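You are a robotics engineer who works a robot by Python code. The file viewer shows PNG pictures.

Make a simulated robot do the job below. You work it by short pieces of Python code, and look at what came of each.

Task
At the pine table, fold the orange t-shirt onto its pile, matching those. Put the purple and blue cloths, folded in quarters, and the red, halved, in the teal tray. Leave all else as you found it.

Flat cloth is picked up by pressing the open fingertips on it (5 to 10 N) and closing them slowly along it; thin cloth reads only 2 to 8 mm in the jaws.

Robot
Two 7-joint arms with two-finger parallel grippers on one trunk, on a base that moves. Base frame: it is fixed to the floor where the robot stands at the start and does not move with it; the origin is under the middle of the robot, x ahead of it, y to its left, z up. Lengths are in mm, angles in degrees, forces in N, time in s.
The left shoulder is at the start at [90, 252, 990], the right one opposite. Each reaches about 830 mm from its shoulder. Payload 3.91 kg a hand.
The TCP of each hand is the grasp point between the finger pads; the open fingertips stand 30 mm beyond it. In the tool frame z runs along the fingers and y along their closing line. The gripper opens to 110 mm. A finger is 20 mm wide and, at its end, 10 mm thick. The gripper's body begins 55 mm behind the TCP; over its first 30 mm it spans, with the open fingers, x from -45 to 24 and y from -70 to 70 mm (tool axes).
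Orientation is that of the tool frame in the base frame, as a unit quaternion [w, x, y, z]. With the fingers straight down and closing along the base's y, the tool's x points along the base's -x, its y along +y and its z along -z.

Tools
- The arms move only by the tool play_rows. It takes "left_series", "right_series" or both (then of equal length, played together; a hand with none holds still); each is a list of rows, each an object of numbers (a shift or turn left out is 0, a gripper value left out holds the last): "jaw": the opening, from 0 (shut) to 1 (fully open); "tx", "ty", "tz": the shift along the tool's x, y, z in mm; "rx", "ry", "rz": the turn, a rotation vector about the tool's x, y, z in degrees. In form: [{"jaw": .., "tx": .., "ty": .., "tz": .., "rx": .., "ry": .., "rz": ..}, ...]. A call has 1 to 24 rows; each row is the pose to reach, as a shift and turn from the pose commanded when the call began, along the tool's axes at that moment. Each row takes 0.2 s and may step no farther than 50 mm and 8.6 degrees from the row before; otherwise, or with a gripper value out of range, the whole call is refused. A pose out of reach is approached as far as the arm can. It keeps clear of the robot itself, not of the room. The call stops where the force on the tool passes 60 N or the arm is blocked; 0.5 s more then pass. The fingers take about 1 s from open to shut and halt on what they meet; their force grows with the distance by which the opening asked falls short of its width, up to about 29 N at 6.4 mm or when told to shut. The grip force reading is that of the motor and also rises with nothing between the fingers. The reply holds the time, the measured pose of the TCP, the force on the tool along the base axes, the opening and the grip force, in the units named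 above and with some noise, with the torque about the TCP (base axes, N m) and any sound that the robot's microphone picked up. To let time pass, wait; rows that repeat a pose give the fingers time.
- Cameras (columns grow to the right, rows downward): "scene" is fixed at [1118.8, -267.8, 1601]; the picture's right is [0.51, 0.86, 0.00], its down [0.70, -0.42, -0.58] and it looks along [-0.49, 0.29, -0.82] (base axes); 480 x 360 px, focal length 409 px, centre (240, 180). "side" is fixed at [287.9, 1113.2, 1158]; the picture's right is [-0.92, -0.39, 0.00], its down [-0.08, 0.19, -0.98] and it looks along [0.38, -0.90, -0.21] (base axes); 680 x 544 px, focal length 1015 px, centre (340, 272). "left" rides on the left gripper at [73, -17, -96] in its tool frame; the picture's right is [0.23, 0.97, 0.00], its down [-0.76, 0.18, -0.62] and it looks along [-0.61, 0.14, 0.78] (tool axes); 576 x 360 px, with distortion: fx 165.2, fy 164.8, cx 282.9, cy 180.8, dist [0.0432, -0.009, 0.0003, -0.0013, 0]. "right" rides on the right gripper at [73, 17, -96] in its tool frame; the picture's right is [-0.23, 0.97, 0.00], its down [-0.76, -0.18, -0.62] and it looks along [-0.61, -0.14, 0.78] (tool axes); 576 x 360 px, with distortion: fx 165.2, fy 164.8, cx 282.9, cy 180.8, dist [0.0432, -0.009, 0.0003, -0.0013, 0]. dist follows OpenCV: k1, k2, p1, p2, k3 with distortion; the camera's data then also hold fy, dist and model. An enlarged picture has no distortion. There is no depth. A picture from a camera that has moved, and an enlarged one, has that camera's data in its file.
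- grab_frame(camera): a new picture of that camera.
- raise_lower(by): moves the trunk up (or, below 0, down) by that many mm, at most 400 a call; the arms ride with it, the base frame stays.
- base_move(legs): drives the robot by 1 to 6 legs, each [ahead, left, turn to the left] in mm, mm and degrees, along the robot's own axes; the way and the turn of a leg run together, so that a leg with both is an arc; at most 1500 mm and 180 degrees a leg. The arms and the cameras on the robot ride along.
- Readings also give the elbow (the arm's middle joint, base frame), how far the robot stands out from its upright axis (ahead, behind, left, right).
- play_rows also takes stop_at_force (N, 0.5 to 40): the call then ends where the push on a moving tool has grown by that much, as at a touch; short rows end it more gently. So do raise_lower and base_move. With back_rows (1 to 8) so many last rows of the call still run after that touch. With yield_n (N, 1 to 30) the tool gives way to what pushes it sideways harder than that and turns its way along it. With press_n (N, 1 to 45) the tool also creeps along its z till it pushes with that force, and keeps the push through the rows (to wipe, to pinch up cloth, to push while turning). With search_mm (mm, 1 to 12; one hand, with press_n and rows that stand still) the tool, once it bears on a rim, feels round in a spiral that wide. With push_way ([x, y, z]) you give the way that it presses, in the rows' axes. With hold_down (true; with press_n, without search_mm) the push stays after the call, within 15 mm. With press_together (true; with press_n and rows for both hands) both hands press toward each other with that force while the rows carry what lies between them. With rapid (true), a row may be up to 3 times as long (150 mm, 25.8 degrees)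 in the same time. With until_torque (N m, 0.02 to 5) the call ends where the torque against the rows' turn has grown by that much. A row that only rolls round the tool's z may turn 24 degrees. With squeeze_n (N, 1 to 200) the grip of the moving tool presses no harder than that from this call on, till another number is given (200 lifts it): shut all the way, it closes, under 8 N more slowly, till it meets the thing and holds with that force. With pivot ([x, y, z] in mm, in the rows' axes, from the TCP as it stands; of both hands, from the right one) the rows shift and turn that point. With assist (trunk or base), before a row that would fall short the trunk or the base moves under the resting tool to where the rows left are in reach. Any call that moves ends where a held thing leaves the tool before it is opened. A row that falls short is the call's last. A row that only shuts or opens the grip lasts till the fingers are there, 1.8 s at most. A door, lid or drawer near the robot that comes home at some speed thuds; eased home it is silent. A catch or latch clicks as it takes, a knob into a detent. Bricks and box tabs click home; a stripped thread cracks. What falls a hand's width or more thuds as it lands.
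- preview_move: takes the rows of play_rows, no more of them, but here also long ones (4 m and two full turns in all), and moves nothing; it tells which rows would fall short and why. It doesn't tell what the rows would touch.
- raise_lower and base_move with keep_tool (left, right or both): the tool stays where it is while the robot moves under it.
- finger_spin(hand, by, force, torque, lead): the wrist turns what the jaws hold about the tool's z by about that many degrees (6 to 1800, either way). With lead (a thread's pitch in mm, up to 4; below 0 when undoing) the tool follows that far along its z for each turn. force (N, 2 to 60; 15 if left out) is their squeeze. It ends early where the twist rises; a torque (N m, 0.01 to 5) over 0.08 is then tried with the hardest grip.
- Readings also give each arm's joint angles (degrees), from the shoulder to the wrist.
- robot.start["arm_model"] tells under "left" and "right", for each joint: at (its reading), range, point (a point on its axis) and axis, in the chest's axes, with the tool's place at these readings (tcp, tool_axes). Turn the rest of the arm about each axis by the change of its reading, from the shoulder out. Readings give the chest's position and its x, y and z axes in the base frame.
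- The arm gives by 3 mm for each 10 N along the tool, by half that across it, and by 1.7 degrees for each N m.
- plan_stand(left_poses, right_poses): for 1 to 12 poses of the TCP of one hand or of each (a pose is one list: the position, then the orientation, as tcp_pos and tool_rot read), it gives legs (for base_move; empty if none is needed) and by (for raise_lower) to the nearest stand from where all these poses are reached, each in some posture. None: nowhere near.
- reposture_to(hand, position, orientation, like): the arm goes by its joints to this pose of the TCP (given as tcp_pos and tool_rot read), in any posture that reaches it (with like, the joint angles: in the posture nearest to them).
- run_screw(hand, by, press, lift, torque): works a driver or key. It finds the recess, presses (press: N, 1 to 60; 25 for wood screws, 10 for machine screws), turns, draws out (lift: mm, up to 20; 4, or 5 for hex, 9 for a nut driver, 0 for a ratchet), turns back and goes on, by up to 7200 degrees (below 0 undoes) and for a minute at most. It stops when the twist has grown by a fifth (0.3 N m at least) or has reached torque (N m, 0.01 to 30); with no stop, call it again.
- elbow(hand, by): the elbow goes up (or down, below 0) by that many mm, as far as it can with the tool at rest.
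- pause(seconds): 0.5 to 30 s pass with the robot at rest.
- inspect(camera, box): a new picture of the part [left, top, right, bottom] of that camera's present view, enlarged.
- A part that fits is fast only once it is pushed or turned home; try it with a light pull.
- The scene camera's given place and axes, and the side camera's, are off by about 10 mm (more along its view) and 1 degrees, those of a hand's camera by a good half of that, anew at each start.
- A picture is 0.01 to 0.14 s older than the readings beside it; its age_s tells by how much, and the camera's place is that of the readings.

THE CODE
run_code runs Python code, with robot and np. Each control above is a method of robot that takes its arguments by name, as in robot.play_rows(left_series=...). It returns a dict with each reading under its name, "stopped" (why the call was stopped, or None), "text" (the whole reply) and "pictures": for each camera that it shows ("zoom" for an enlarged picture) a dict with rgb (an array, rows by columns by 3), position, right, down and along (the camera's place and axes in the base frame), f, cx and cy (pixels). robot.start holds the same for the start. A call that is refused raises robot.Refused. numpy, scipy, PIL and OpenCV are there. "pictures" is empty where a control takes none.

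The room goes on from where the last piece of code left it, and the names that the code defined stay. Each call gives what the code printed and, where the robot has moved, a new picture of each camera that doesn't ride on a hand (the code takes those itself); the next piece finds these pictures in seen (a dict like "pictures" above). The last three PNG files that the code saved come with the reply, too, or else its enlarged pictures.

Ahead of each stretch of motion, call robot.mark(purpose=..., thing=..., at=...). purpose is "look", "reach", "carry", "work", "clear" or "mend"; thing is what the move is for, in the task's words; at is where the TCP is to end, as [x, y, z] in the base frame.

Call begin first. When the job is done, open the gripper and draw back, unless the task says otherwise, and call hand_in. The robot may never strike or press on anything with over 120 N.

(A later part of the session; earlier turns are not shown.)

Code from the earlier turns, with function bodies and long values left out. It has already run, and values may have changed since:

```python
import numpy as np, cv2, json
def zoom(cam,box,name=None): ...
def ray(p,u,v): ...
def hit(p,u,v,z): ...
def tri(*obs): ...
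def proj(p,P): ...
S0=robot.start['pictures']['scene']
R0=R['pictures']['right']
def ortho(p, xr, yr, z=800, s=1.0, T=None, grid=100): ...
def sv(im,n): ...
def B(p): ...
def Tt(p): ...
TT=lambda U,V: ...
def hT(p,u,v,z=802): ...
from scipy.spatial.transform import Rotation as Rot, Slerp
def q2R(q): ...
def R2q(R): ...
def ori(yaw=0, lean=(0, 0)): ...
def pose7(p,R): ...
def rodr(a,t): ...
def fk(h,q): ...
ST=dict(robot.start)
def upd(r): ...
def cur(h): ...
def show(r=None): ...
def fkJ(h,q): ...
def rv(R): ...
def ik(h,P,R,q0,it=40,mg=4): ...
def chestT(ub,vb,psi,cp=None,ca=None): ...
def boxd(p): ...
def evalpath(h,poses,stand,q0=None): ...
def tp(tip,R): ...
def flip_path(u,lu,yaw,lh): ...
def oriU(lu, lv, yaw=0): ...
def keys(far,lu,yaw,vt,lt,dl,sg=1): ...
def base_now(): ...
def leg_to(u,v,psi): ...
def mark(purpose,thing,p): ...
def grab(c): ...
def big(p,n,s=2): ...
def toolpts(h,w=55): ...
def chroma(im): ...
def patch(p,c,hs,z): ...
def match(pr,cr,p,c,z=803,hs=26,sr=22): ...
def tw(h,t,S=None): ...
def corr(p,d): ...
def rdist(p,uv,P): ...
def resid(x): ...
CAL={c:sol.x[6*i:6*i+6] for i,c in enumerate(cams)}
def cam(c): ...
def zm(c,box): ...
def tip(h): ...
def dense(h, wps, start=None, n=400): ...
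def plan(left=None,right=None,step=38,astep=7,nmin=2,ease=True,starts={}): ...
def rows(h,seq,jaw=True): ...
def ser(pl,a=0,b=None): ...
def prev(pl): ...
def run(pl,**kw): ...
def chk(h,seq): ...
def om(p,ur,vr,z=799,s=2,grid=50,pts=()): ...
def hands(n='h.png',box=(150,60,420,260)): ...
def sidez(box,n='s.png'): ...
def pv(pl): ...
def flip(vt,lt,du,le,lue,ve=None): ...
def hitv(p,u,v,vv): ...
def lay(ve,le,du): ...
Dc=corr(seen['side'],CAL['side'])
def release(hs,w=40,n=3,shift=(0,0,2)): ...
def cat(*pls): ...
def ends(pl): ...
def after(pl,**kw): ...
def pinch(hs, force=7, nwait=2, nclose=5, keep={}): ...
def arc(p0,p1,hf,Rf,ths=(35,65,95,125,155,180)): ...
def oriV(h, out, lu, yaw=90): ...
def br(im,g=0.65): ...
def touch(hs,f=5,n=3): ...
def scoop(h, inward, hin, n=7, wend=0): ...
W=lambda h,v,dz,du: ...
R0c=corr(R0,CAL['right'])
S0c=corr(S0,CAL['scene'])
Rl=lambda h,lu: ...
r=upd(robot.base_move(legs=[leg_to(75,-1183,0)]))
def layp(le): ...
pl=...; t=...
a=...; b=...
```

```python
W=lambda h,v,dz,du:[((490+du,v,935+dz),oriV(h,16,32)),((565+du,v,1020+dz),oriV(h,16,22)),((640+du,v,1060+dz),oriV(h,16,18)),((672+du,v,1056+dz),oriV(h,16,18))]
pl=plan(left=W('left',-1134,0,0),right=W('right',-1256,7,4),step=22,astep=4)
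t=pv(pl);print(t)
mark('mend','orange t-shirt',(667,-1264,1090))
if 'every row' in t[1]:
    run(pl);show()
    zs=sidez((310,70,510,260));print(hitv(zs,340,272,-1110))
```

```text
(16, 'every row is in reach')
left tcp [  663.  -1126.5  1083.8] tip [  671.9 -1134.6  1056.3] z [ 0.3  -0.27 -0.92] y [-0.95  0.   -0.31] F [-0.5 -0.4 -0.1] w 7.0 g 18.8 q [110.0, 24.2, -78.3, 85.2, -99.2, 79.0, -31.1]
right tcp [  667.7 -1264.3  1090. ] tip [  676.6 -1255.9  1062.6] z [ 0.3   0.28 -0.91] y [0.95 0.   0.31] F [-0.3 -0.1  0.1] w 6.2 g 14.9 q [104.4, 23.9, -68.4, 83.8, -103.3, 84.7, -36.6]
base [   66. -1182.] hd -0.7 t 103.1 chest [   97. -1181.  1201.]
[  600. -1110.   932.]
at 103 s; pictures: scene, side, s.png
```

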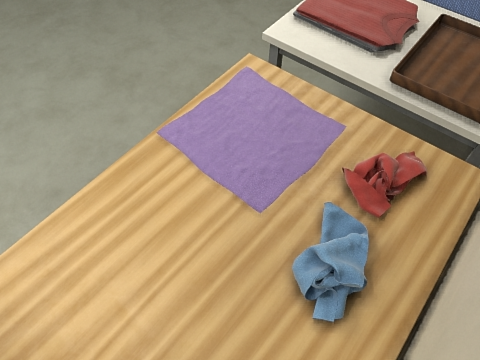

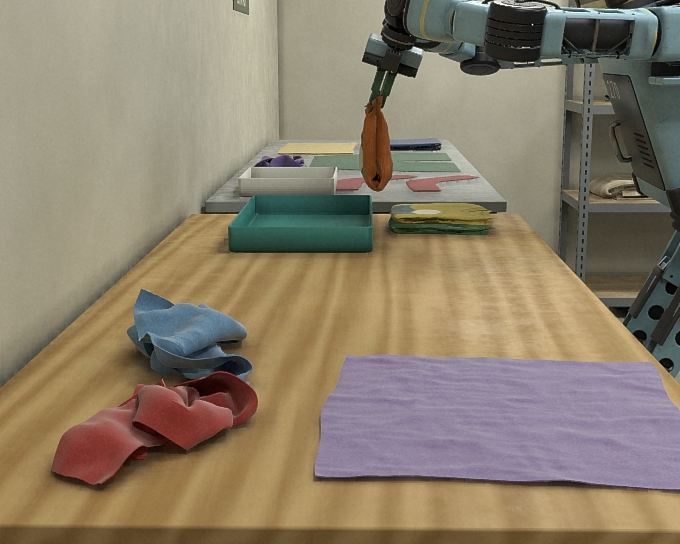

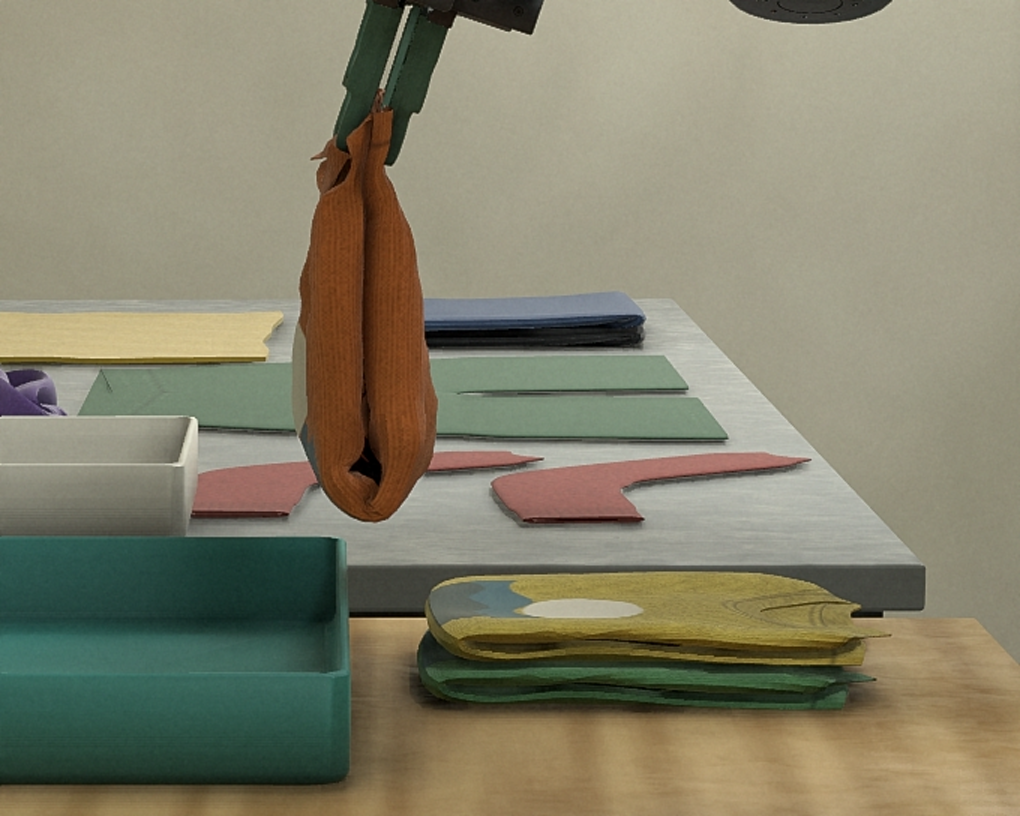

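```python
le=38
W=lambda h,v,dz,du:[((660+du,v,1012+dz),oriV(h,16,18)),((600+du,v,1000+dz),oriV(h,16,23)),((535+du,v,972+dz),oriV(h,16,30)),((485+du,v,922+dz),oriV(h,16,36)),((460+du,v,868+dz),oriV(h,16,le))]
pl=plan(left=W('left',-1136,0,0),right=W('right',-1258,7,5),step=18,astep=4)
t=pv(pl);print(t)
mark('carry','orange t-shirt',(446,-1266,897))
if 'every row' in t[1]:
    run(pl);show()
    a=cam('left');b=cam('right')
    sv(np.hstack([om(x,(370,720),(-1340,-1020),z=872,s=2) for x in(a,b)]),'o1.png');zs=sidez((360,150,540,260));
```

```text
(19, 'every row is in reach')
left tcp [  441.7 -1128.    891.1] tip [  459.5 -1136.4   868.4] z [ 0.59 -0.28 -0.76] y [-0.79 -0.   -0.62] F [-0.2 -0.6  0.7] w 7.0 g 18.9 q [86.0, 33.4, -102.0, 135.2, -163.3, 81.9, 14.1]
right tcp [  447.5 -1266.2   897.1] tip [  465.2 -1258.1   874.3] z [ 0.59  0.27 -0.76] y [0.79 0.   0.61] F [-0.3 -0.1  0.1] w 6.2 g 14.8 q [75.7, 39.8, -89.5, 136.8, -162.6, 80.5, 1.0]
base [   66. -1182.] hd -0.7 t 108.0 chest [   98. -1181.  1200.]
at 108 s; pictures: scene, side, o1.png, s.png
```

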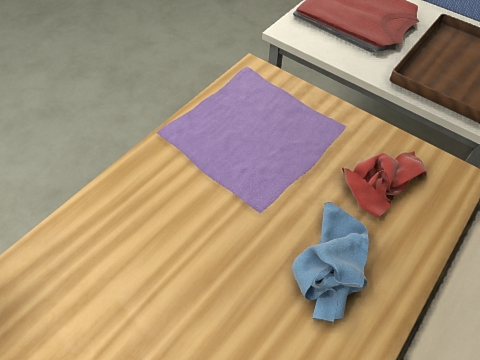

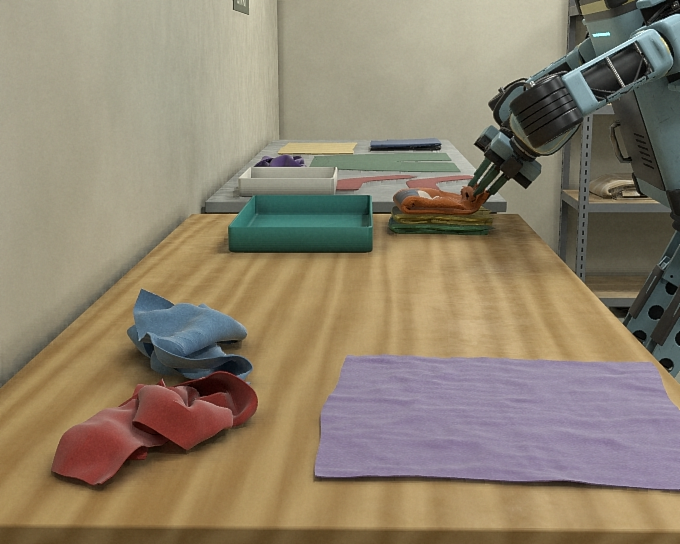

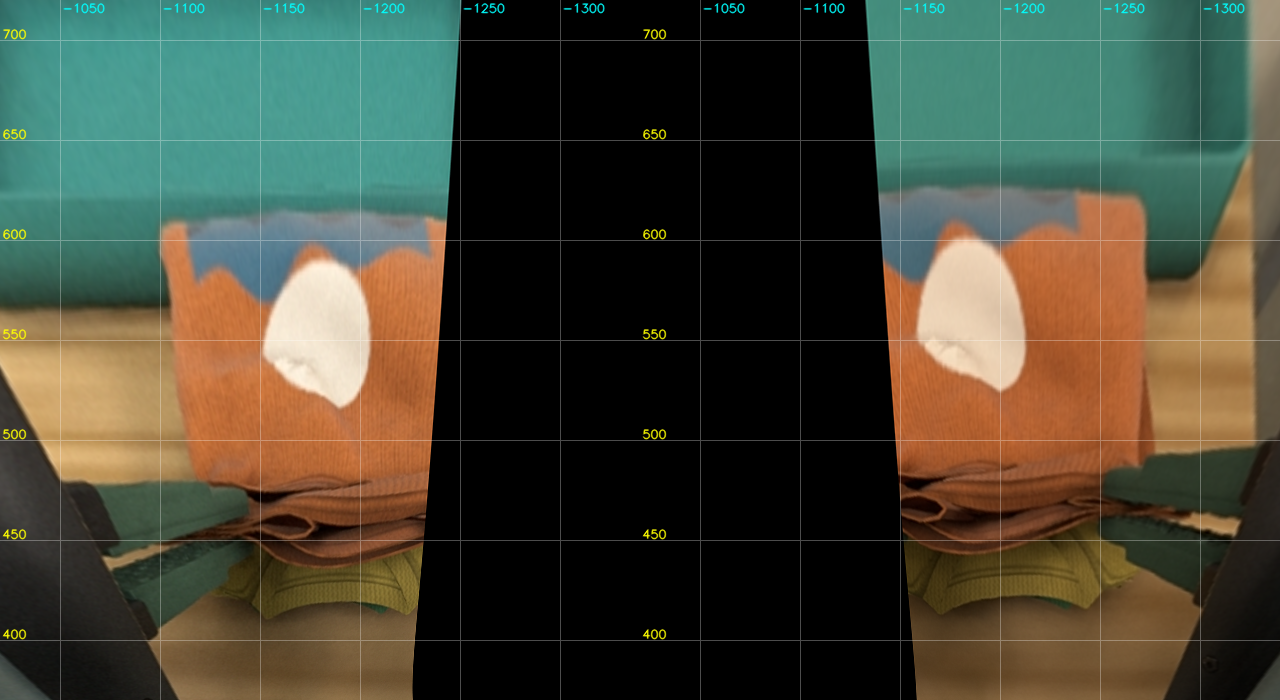

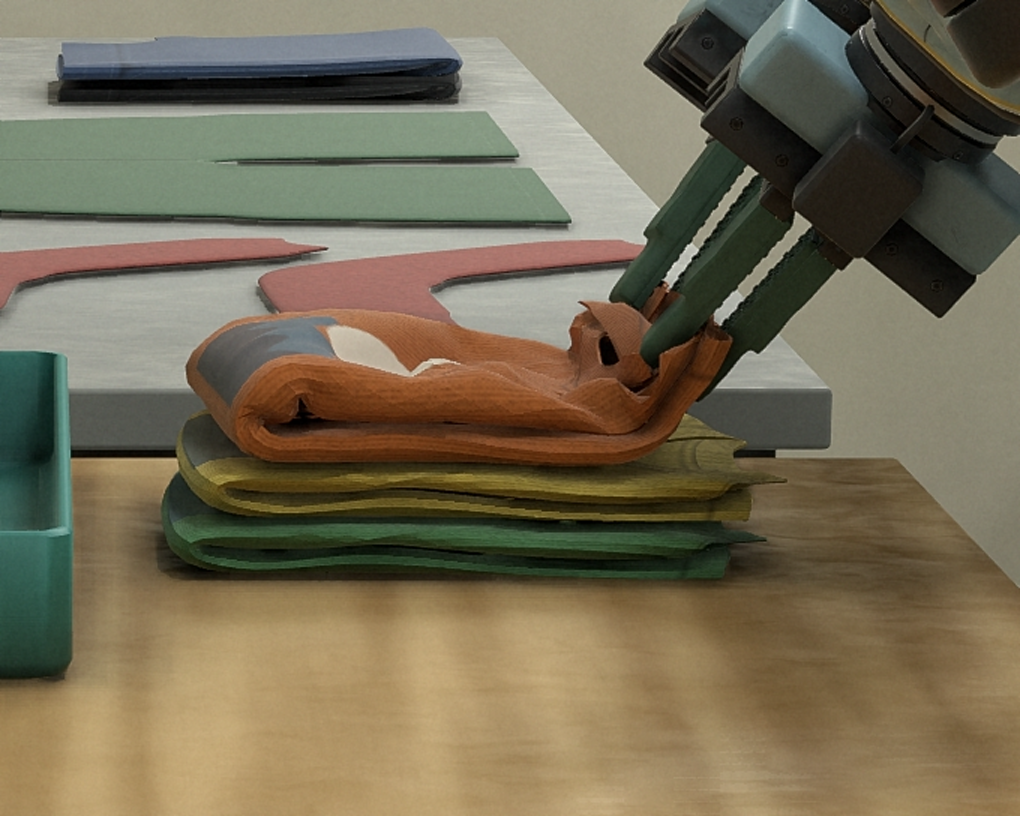

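```python
W=lambda h,v,dz,du:[((452+du,v,869+dz),oriV(h,16,35),12),((440+du,v,873+dz),oriV(h,16,30),32),((412+du,v,884+dz),oriV(h,16,22),40),((400+du,v,925+dz),oriV(h,16,10),45)]
pl=plan(left=W('left',-1135,0,0),right=W('right',-1258,7,5),step=12,astep=4)
t=pv(pl);print(t)
mark('clear','orange t-shirt',(400,-1266,960))
if 'every row' in t[1]:
    run(pl);show()
    a=cam('left');b=cam('right')
    sv(np.hstack([om(x,(370,720),(-1340,-1020),z=868,s=2) for x in(a,b)]),'o1.png');zs=sidez((370,160,520,250));
```

```text
(10, 'every row is in reach')
left tcp [  395.1 -1127.4   953. ] tip [  400.1 -1135.7   924.6] z [ 0.17 -0.27 -0.95] y [-0.99 -0.   -0.17] F [-0.4 -0.2  0.1] w 45.0 g 0.0 q [94.0, 34.4, -87.3, 137.1, -117.2, 81.9, 11.7]
right tcp [  399.7 -1266.9   960.8] tip [  404.9 -1258.5   932.5] z [ 0.17  0.28 -0.94] y [ 0.98 -0.    0.18] F [-0.4 -0.1  0.5] w 45.2 g 0.1 q [85.0, 38.7, -76.2, 138.6, -116.5, 87.3, 2.5]
base [   66. -1182.] hd -0.7 t 111.5 chest [   97. -1181.  1200.]
at 112 s; pictures: scene, side, o1.png, s.png
```

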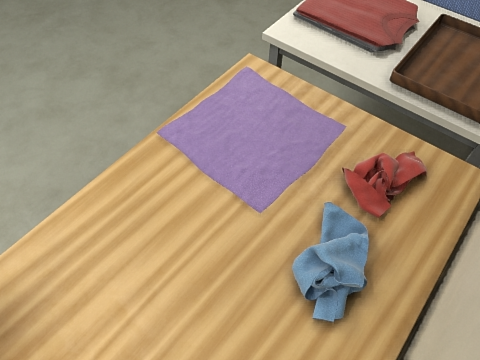

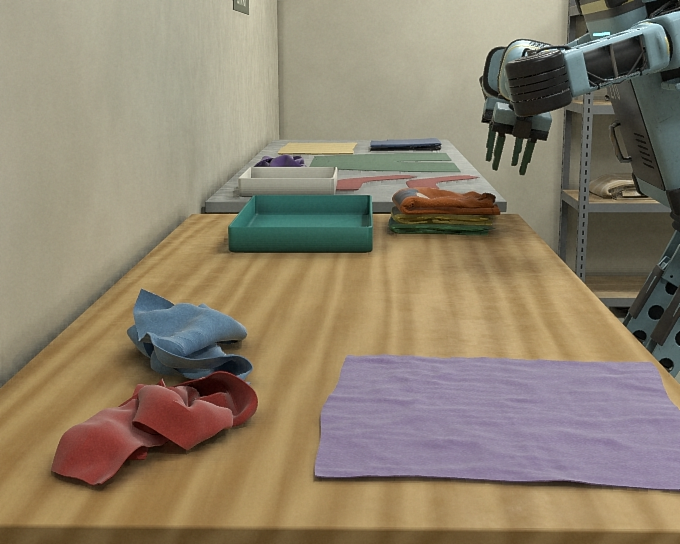

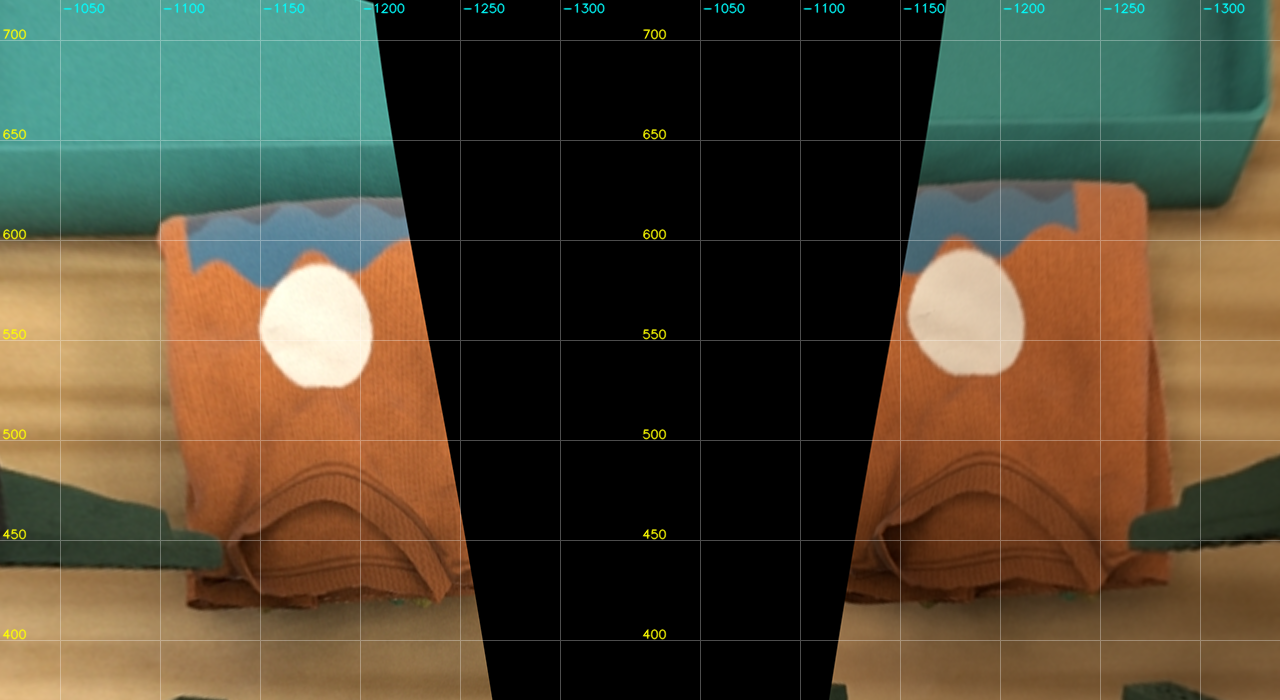

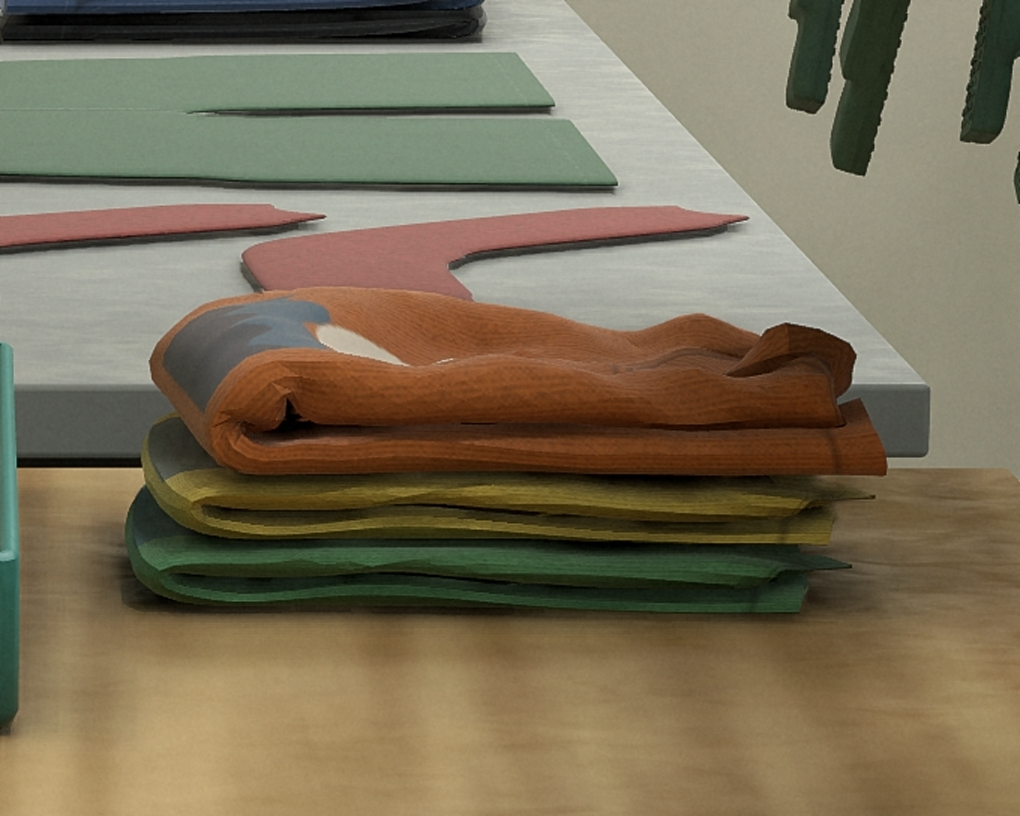

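```python
mark('reach','purple cloth',(528,-120,960))
r=upd(robot.base_move(legs=[leg_to(190,-48,0)]));show(r)
a=cam('left');b=cam('right');Sc=cam('scene')
sv(np.hstack([om(x,(300,1000),(-400,220),z=799,s=0.9) for x in(a,b)]),'o1.png')
```

```text
STOPPED: stopped in leg 1: the robot was blocked (the scanner: something stands in the base's way); the commanded pose is now the measured one
left tcp [527.4 -42.8 952.8] tip [532.4 -51.1 924.4] z [ 0.17 -0.28 -0.95] y [-0.98  0.01 -0.17] F [-0.3 -0.1  0.3] w 45.0 g 0.1 q [94.0, 34.4, -87.4, 137.2, -117.2, 81.8, 11.7]
right tcp [ 530.2 -182.1  960.8] tip [ 535.5 -173.8  932.5] z [ 0.18  0.28 -0.94] y [ 0.98 -0.01  0.18] F [-0.4 -0.3  0.5] w 45.2 g 0.2 q [85.0, 38.7, -76.2, 138.6, -116.6, 87.3, 2.5]
base [203. -92.] hd -1.7 t 125.5 chest [ 229.  -93. 1200.]
at 126 s; pictures: scene, side, o1.png
```

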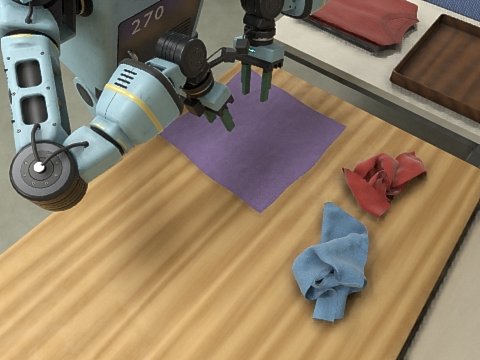

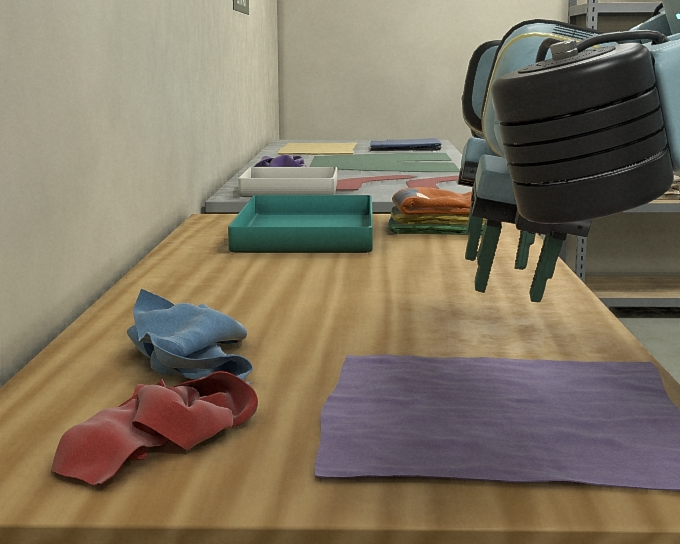

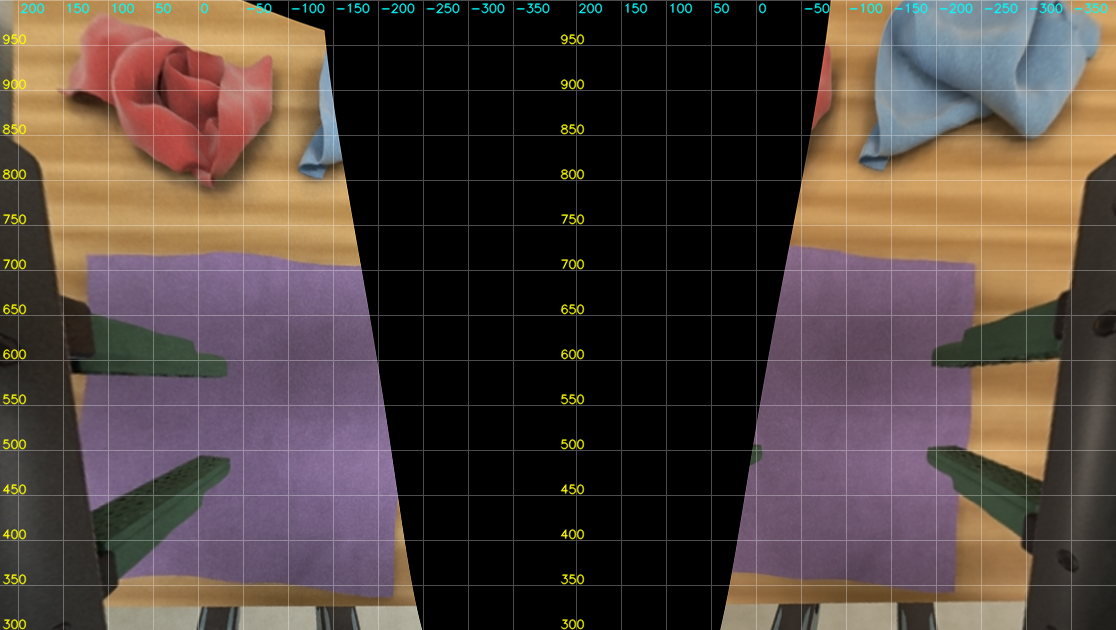

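```python
def oriS(h,lu=0,out=0,rot=0):
    return Rot.from_euler('z',rot,degrees=True).as_matrix()@oriV(h,out,lu)
pl=plan(left=[((536,60,900),oriS('left',4,5,-1),44),((537,114,835),oriS('left',0,0,-2.3),44)],right=[((530,-210,900),oriS('right',4,5,-1),44),((525,-220,840),oriS('right',0,0,-2.3),44)],step=34)
t=pv(pl);print(t)
mark('reach','purple cloth',(525,-220,832))
if 'every row' in t[1]:
    run(pl);show()
    a=cam('left');b=cam('right')
    sv(np.hstack([om(a,(300,760),(-100,200),z=797,s=1.6),om(b,(300,760),(-300,0),z=803,s=1.6)]),'o1.png')
```

```text
(7, 'every row is in reach')
left tcp [536.5 114.4 864.9] tip [536.3 114.4 834.9] z [-0.  0. -1.] y [-1.    0.04  0.  ] F [-0.2 -0.2  0.3] w 45.0 g 0.0 q [89.3, 54.7, -95.4, 131.6, -114.3, 81.7, -11.7]
right tcp [ 525.  -220.4  869.3] tip [ 525.  -220.3  839.3] z [-0.  0. -1.] y [ 1.   -0.04 -0.  ] F [ 0.1 -0.3  0.1] w 45.2 g 0.2 q [80.7, 36.8, -85.4, 127.5, -116.9, 93.5, -0.5]
base [203. -92.] hd -1.7 t 127.3 chest [ 229.  -93. 1200.]
at 127 s; pictures: scene, side, o1.png
```

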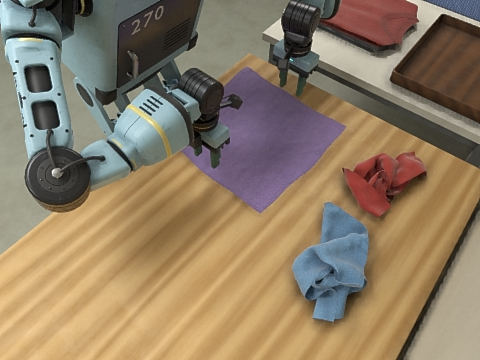

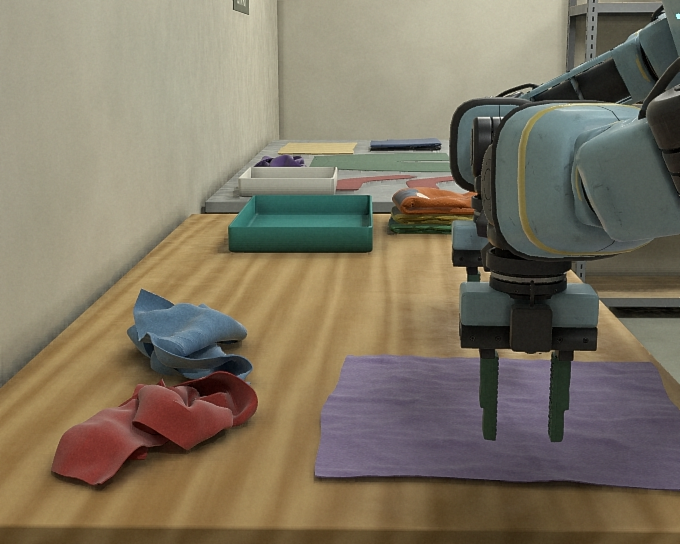

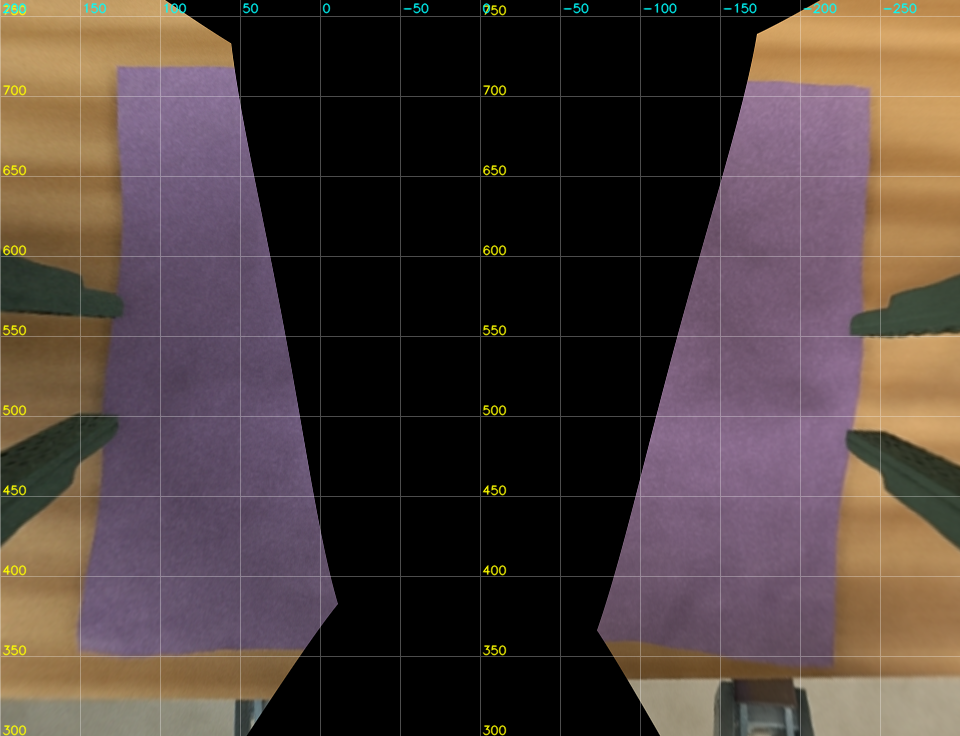

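```python
run(plan(left=[((535.5,116,802),oriS('left',0,0,-2.3))],right=[((524.5,-219,808),oriS('right',0,0,-2.3))],step=20))
r=pinch(['left','right'],force=7,nwait=3,nclose=4)
a,b=hands(box=(200,70,380,200))
```

```text
left tcp [535.9 115.3 829.3] tip [535.8 115.2 799.3] z [-0. -0. -1.] y [-1.    0.04  0.  ] F [-2.2  0.1  8.7] w 2.4 g 25.7 q [85.1, 53.9, -97.0, 128.2, -119.3, 78.3, -12.3]
right tcp [ 524.2 -218.6  833.7] tip [ 524.3 -218.6  803.7] z [ 0. -0. -1.] y [ 1.   -0.04  0.  ] F [0.8 0.1 4.9] w 2.4 g 29.0 q [77.4, 36.1, -88.0, 124.2, -122.1, 90.4, -1.4]
base [203. -92.] hd -1.7 t 131.6 chest [ 228.  -93. 1200.]
at 132 s; pictures: scene, side, h.png
```

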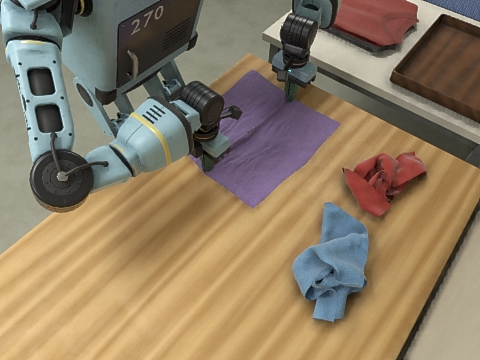

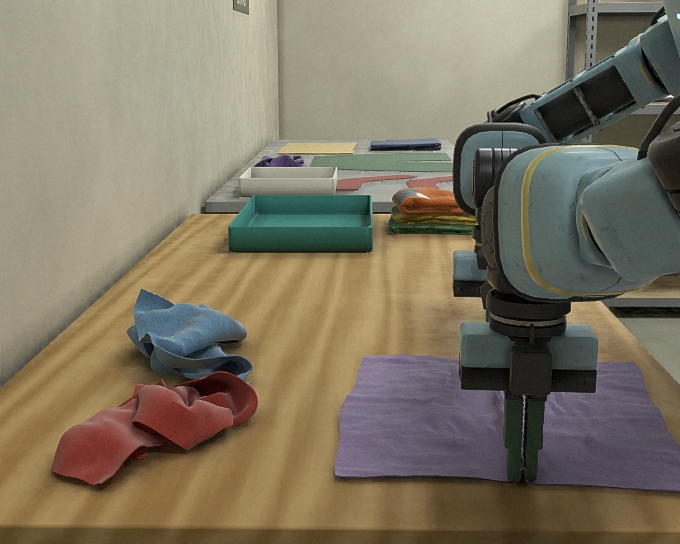

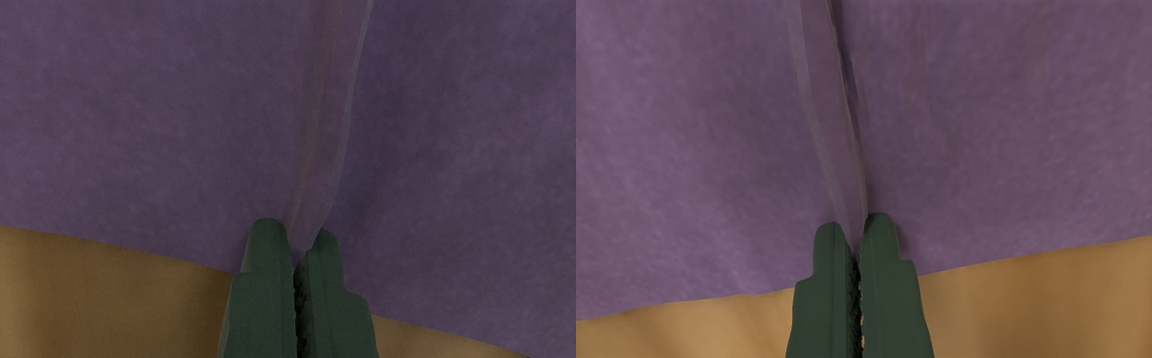

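```python
pl=plan(left=[((528,105,870),oriS('left',-2,0,-1.5)),((508,80,988),oriS('left',-8))],right=[((521,-229,874),oriS('right',-2,0,-1.5)),((509,-254,992),oriS('right',-8))],step=22)
t=pv(pl);print(t)
mark('work','purple cloth',(513,-254,1022))
if 'every row' in t[1]:
    run(pl);show()
    zs=sidez((380,200,680,460))
    z=zm('scene',[150,60,370,230]);big(z,'z1.png')
```

```text
(10, 'every row is in reach')
left tcp [ 511.1   80.7 1015.7] tip [507.1  80.8 986. ] z [-0.13  0.   -0.99] y [-0.99  0.    0.13] F [-0.  -0.9 -0.2] w 2.4 g 25.9 q [104.4, 49.2, -81.3, 136.6, -82.0, 95.9, -0.9]
right tcp [ 513.2 -253.6 1019.7] tip [ 509.1 -253.7  990. ] z [-0.14 -0.   -0.99] y [ 0.99  0.   -0.14] F [0.  0.3 0.1] w 2.4 g 28.8 q [99.4, 42.1, -75.3, 132.6, -83.0, 101.2, -0.6]
base [203. -92.] hd -1.7 t 134.0 chest [ 229.  -93. 1201.]
at 134 s; pictures: scene, side, s.png, z1.png
```

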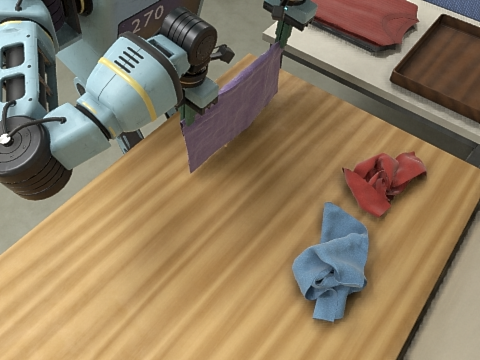

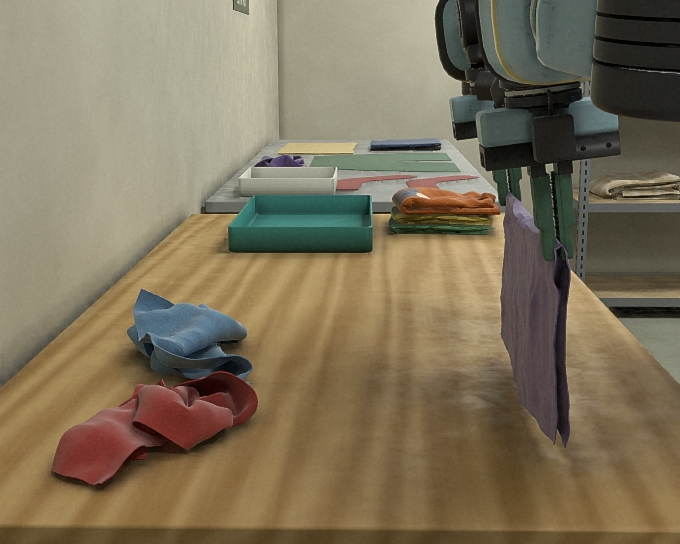

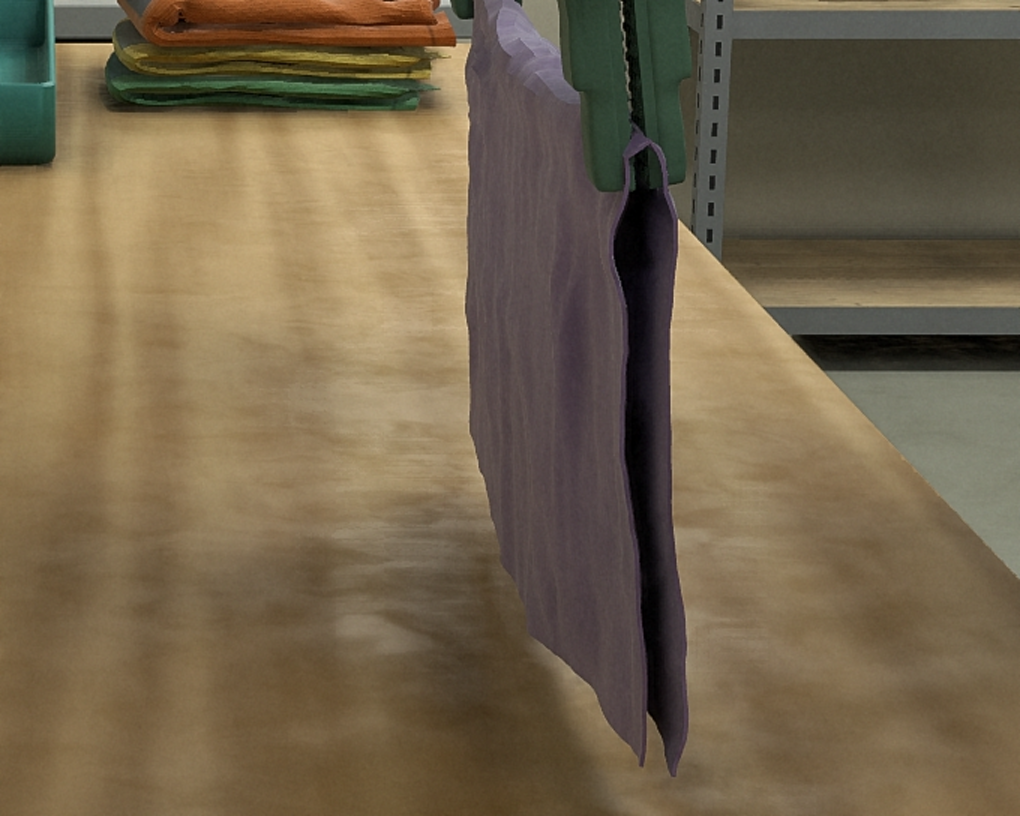

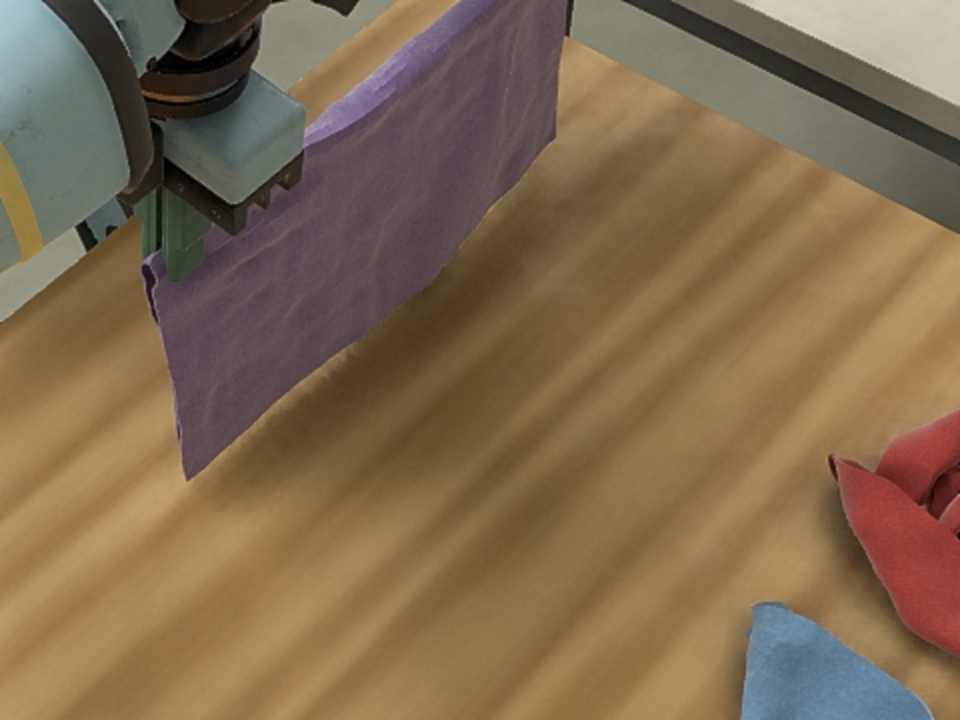

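```python
W=lambda h,v,dz:[((550,v,962+dz),oriS(h,-12)),((615,v,905+dz),oriS(h,-20)),((678,v,845+dz),oriS(h,-28)),((706,v,807+dz),oriS(h,-32))]
pl=plan(left=W('left',81,0),right=W('right',-254,4),step=20,astep=4)
W2=lambda h,v,dz:[((711,v,809+dz),oriS(h,-32),14),((722,v,816+dz),oriS(h,-30),30),((738,v,850+dz),oriS(h,-20),38),((715,v,895+dz),oriS(h,-5),44)]
p2=after(pl,left=W2('left',81,0),right=W2('right',-254,4),step=18,astep=5);n=len(pl['left'])
t=pv(p2);print(t)
mark('work','purple cloth',(722,-254,837))
if 'every row' in t[1]:
    run(pl);mark('clear','purple cloth',(718,-254,929));run({h:s[n:] for h,s in p2.items()});show()
    a=cam('left');b=cam('right');Sc=cam('scene')
    sv(np.hstack([om(x,(450,800),(-330,150),z=801,s=1.1) for x in(Sc,a,b)]),'o1.png');zs=sidez((280,320,600,480))
```

```text
(24, 'every row is in reach')
left tcp [718.4  80.8 925.3] tip [715.8  80.7 895.4] z [-0.09 -0.   -1.  ] y [-1.   -0.    0.09] F [-0.3 -0.2  0. ] w 45.0 g 0.0 q [100.5, 35.6, -88.8, 90.7, -94.0, 88.2, -33.5]
right tcp [ 717.3 -254.   926.6] tip [ 714.9 -254.   896.7] z [-0.08 -0.   -1.  ] y [ 1.    0.   -0.08] F [ 0.5 -0.2 -0.2] w 44.4 g 0.0 q [96.9, 29.4, -83.0, 87.0, -98.0, 92.2, -34.7]
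base [203. -92.] hd -1.7 t 141.2 chest [ 230.  -93. 1200.]
at 141 s; pictures: scene, side, o1.png, s.png
```

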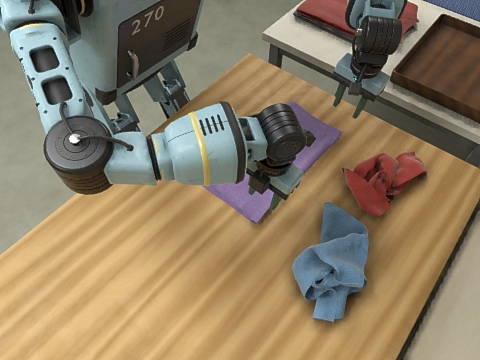

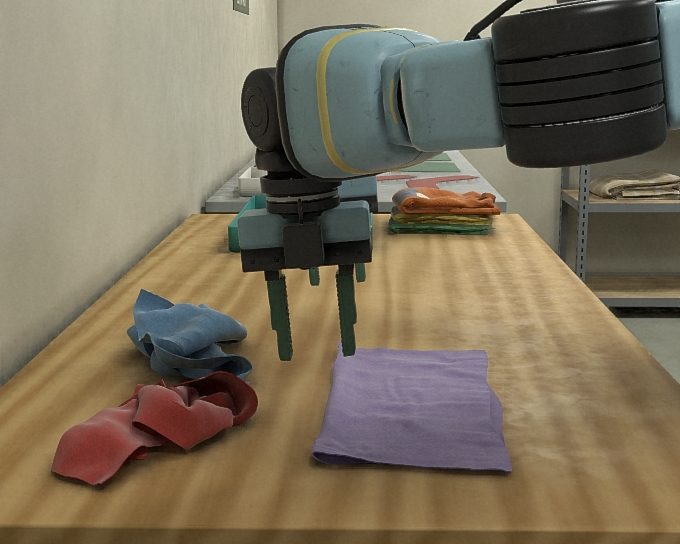

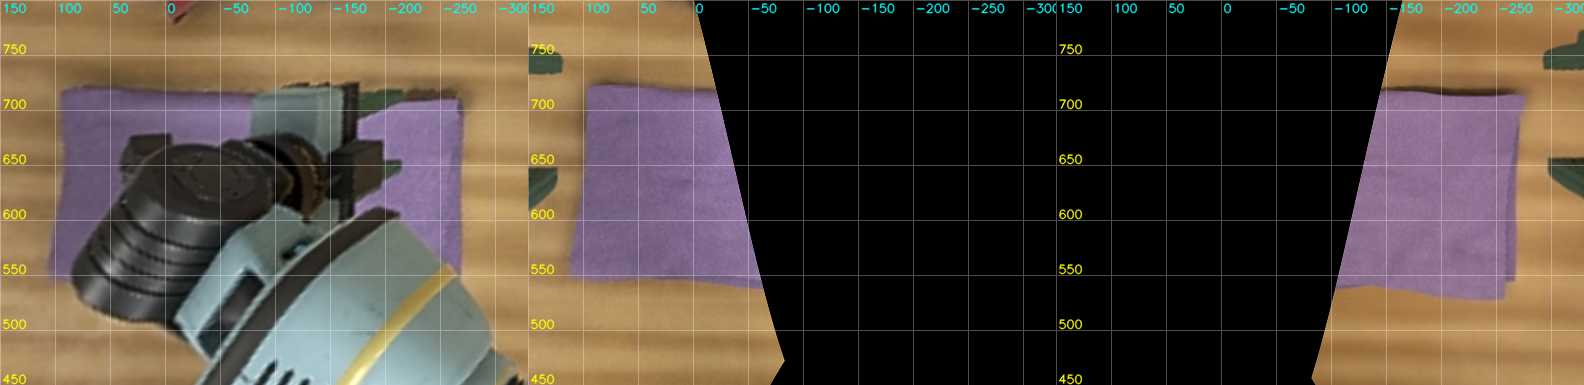

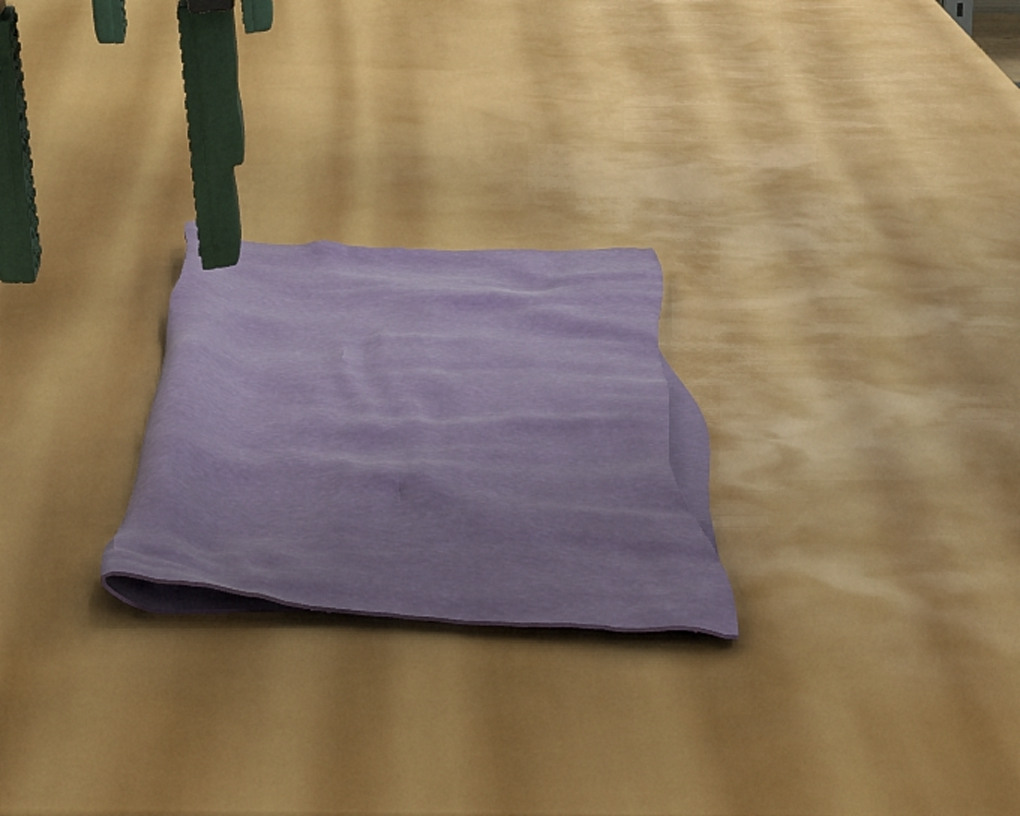

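```python
pl=plan(left=[((712,10,890),oriU(0,0,135),44),((699,-81,838),oriU(-3,0,180),44)],right=[((610,-200,890),oriU(4,0,-45),44),((558,-85,842),oriU(7,0,0),44)],astep=7.5)
t=pv(pl);print(t)
mark('reach','purple cloth',(556,-85,834))
if 'every row' in t[1]:
    run(pl);show()
    a=cam('left');b=cam('right')
    sv(np.vstack([om(a,(600,760),(-320,160),z=802,s=2),om(b,(480,640),(-320,160),z=805,s=2)]),'o1.png')
```

```text
(14, 'every row is in reach')
left tcp [699.9 -81.6 867.2] tip [698.5 -81.4 837.2] z [-0.05  0.01 -1.  ] y [-0.   -1.   -0.01] F [-0.2 -0.3  0.4] w 45.0 g 0.1 q [92.2, 12.1, -87.5, 78.6, -104.6, 86.6, 68.0]
right tcp [555.2 -84.7 871.3] tip [558.9 -84.8 841.5] z [ 0.12 -0.   -0.99] y [ 0.  1. -0.] F [-0.  -0.4  0. ] w 44.4 g 0.0 q [95.2, 11.1, -99.7, 110.9, -115.5, 85.4, -78.6]
base [203. -92.] hd -1.7 t 144.5 chest [ 229.  -93. 1201.]
at 144 s; pictures: scene, side, o1.png
```

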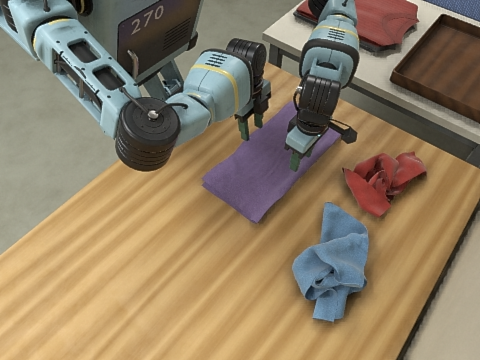

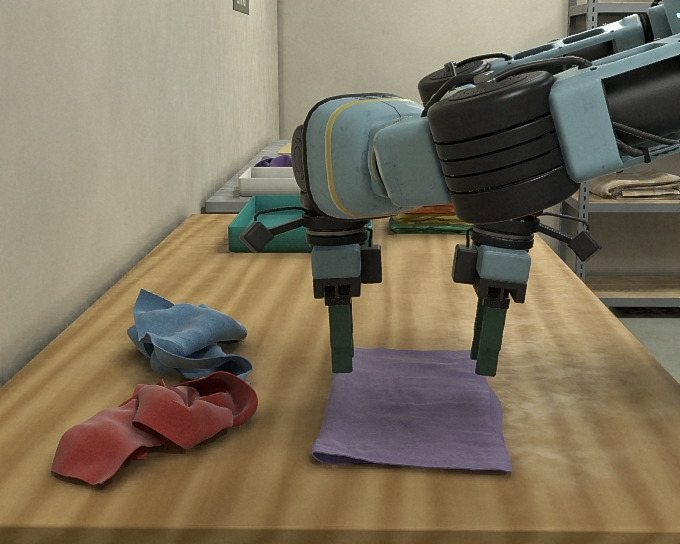

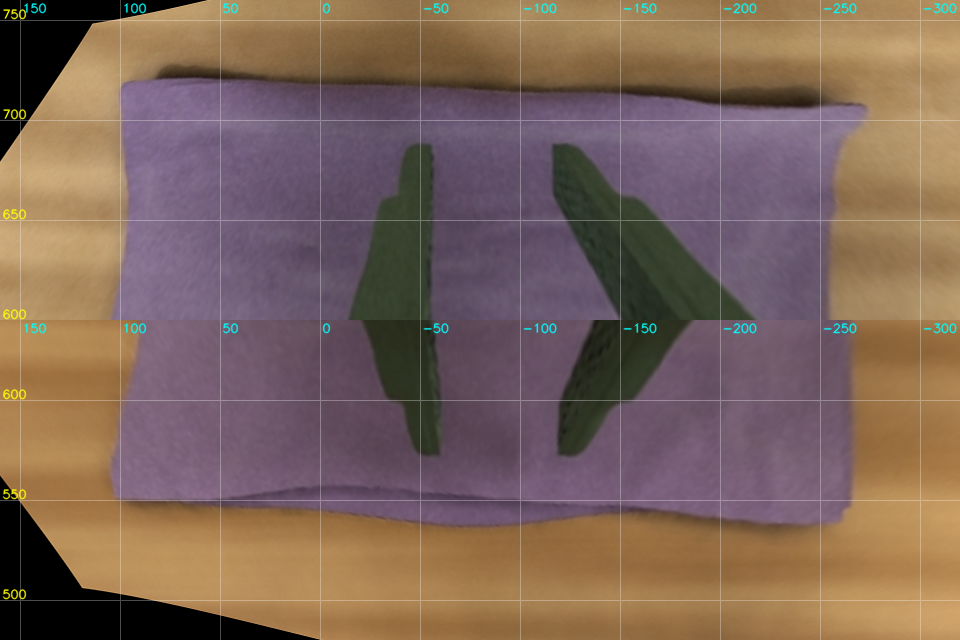

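```python
run(plan(left=[((697,-81.5,804),oriU(-2,0,180))],right=[((567,-81,809),oriU(4,0,0))],step=20))
r=pinch(['left','right'],force=8,nwait=3,nclose=4)
a,b=hands(box=(240,115,340,180))
```

```text
left tcp [698.2 -81.9 828.7] tip [697.3 -82.  798.7] z [-0.03 -0.   -1.  ] y [ 0. -1.  0.] F [ 0.8 -0.5  7.9] w 8.0 g 4.8 q [88.9, 11.6, -89.3, 76.6, -108.0, 82.1, 67.5]
right tcp [564.3 -80.  835.1] tip [566.3 -79.9 805.2] z [ 0.07  0.   -1.  ] y [-0.  1.  0.] F [-0.8 -0.7  9. ] w 7.6 g 3.2 q [92.0, 10.2, -101.2, 103.8, -115.1, 81.1, -84.2]
base [203. -92.] hd -1.7 t 153.0 chest [ 228.  -93. 1201.]
at 153 s; pictures: scene, side, h.png
```

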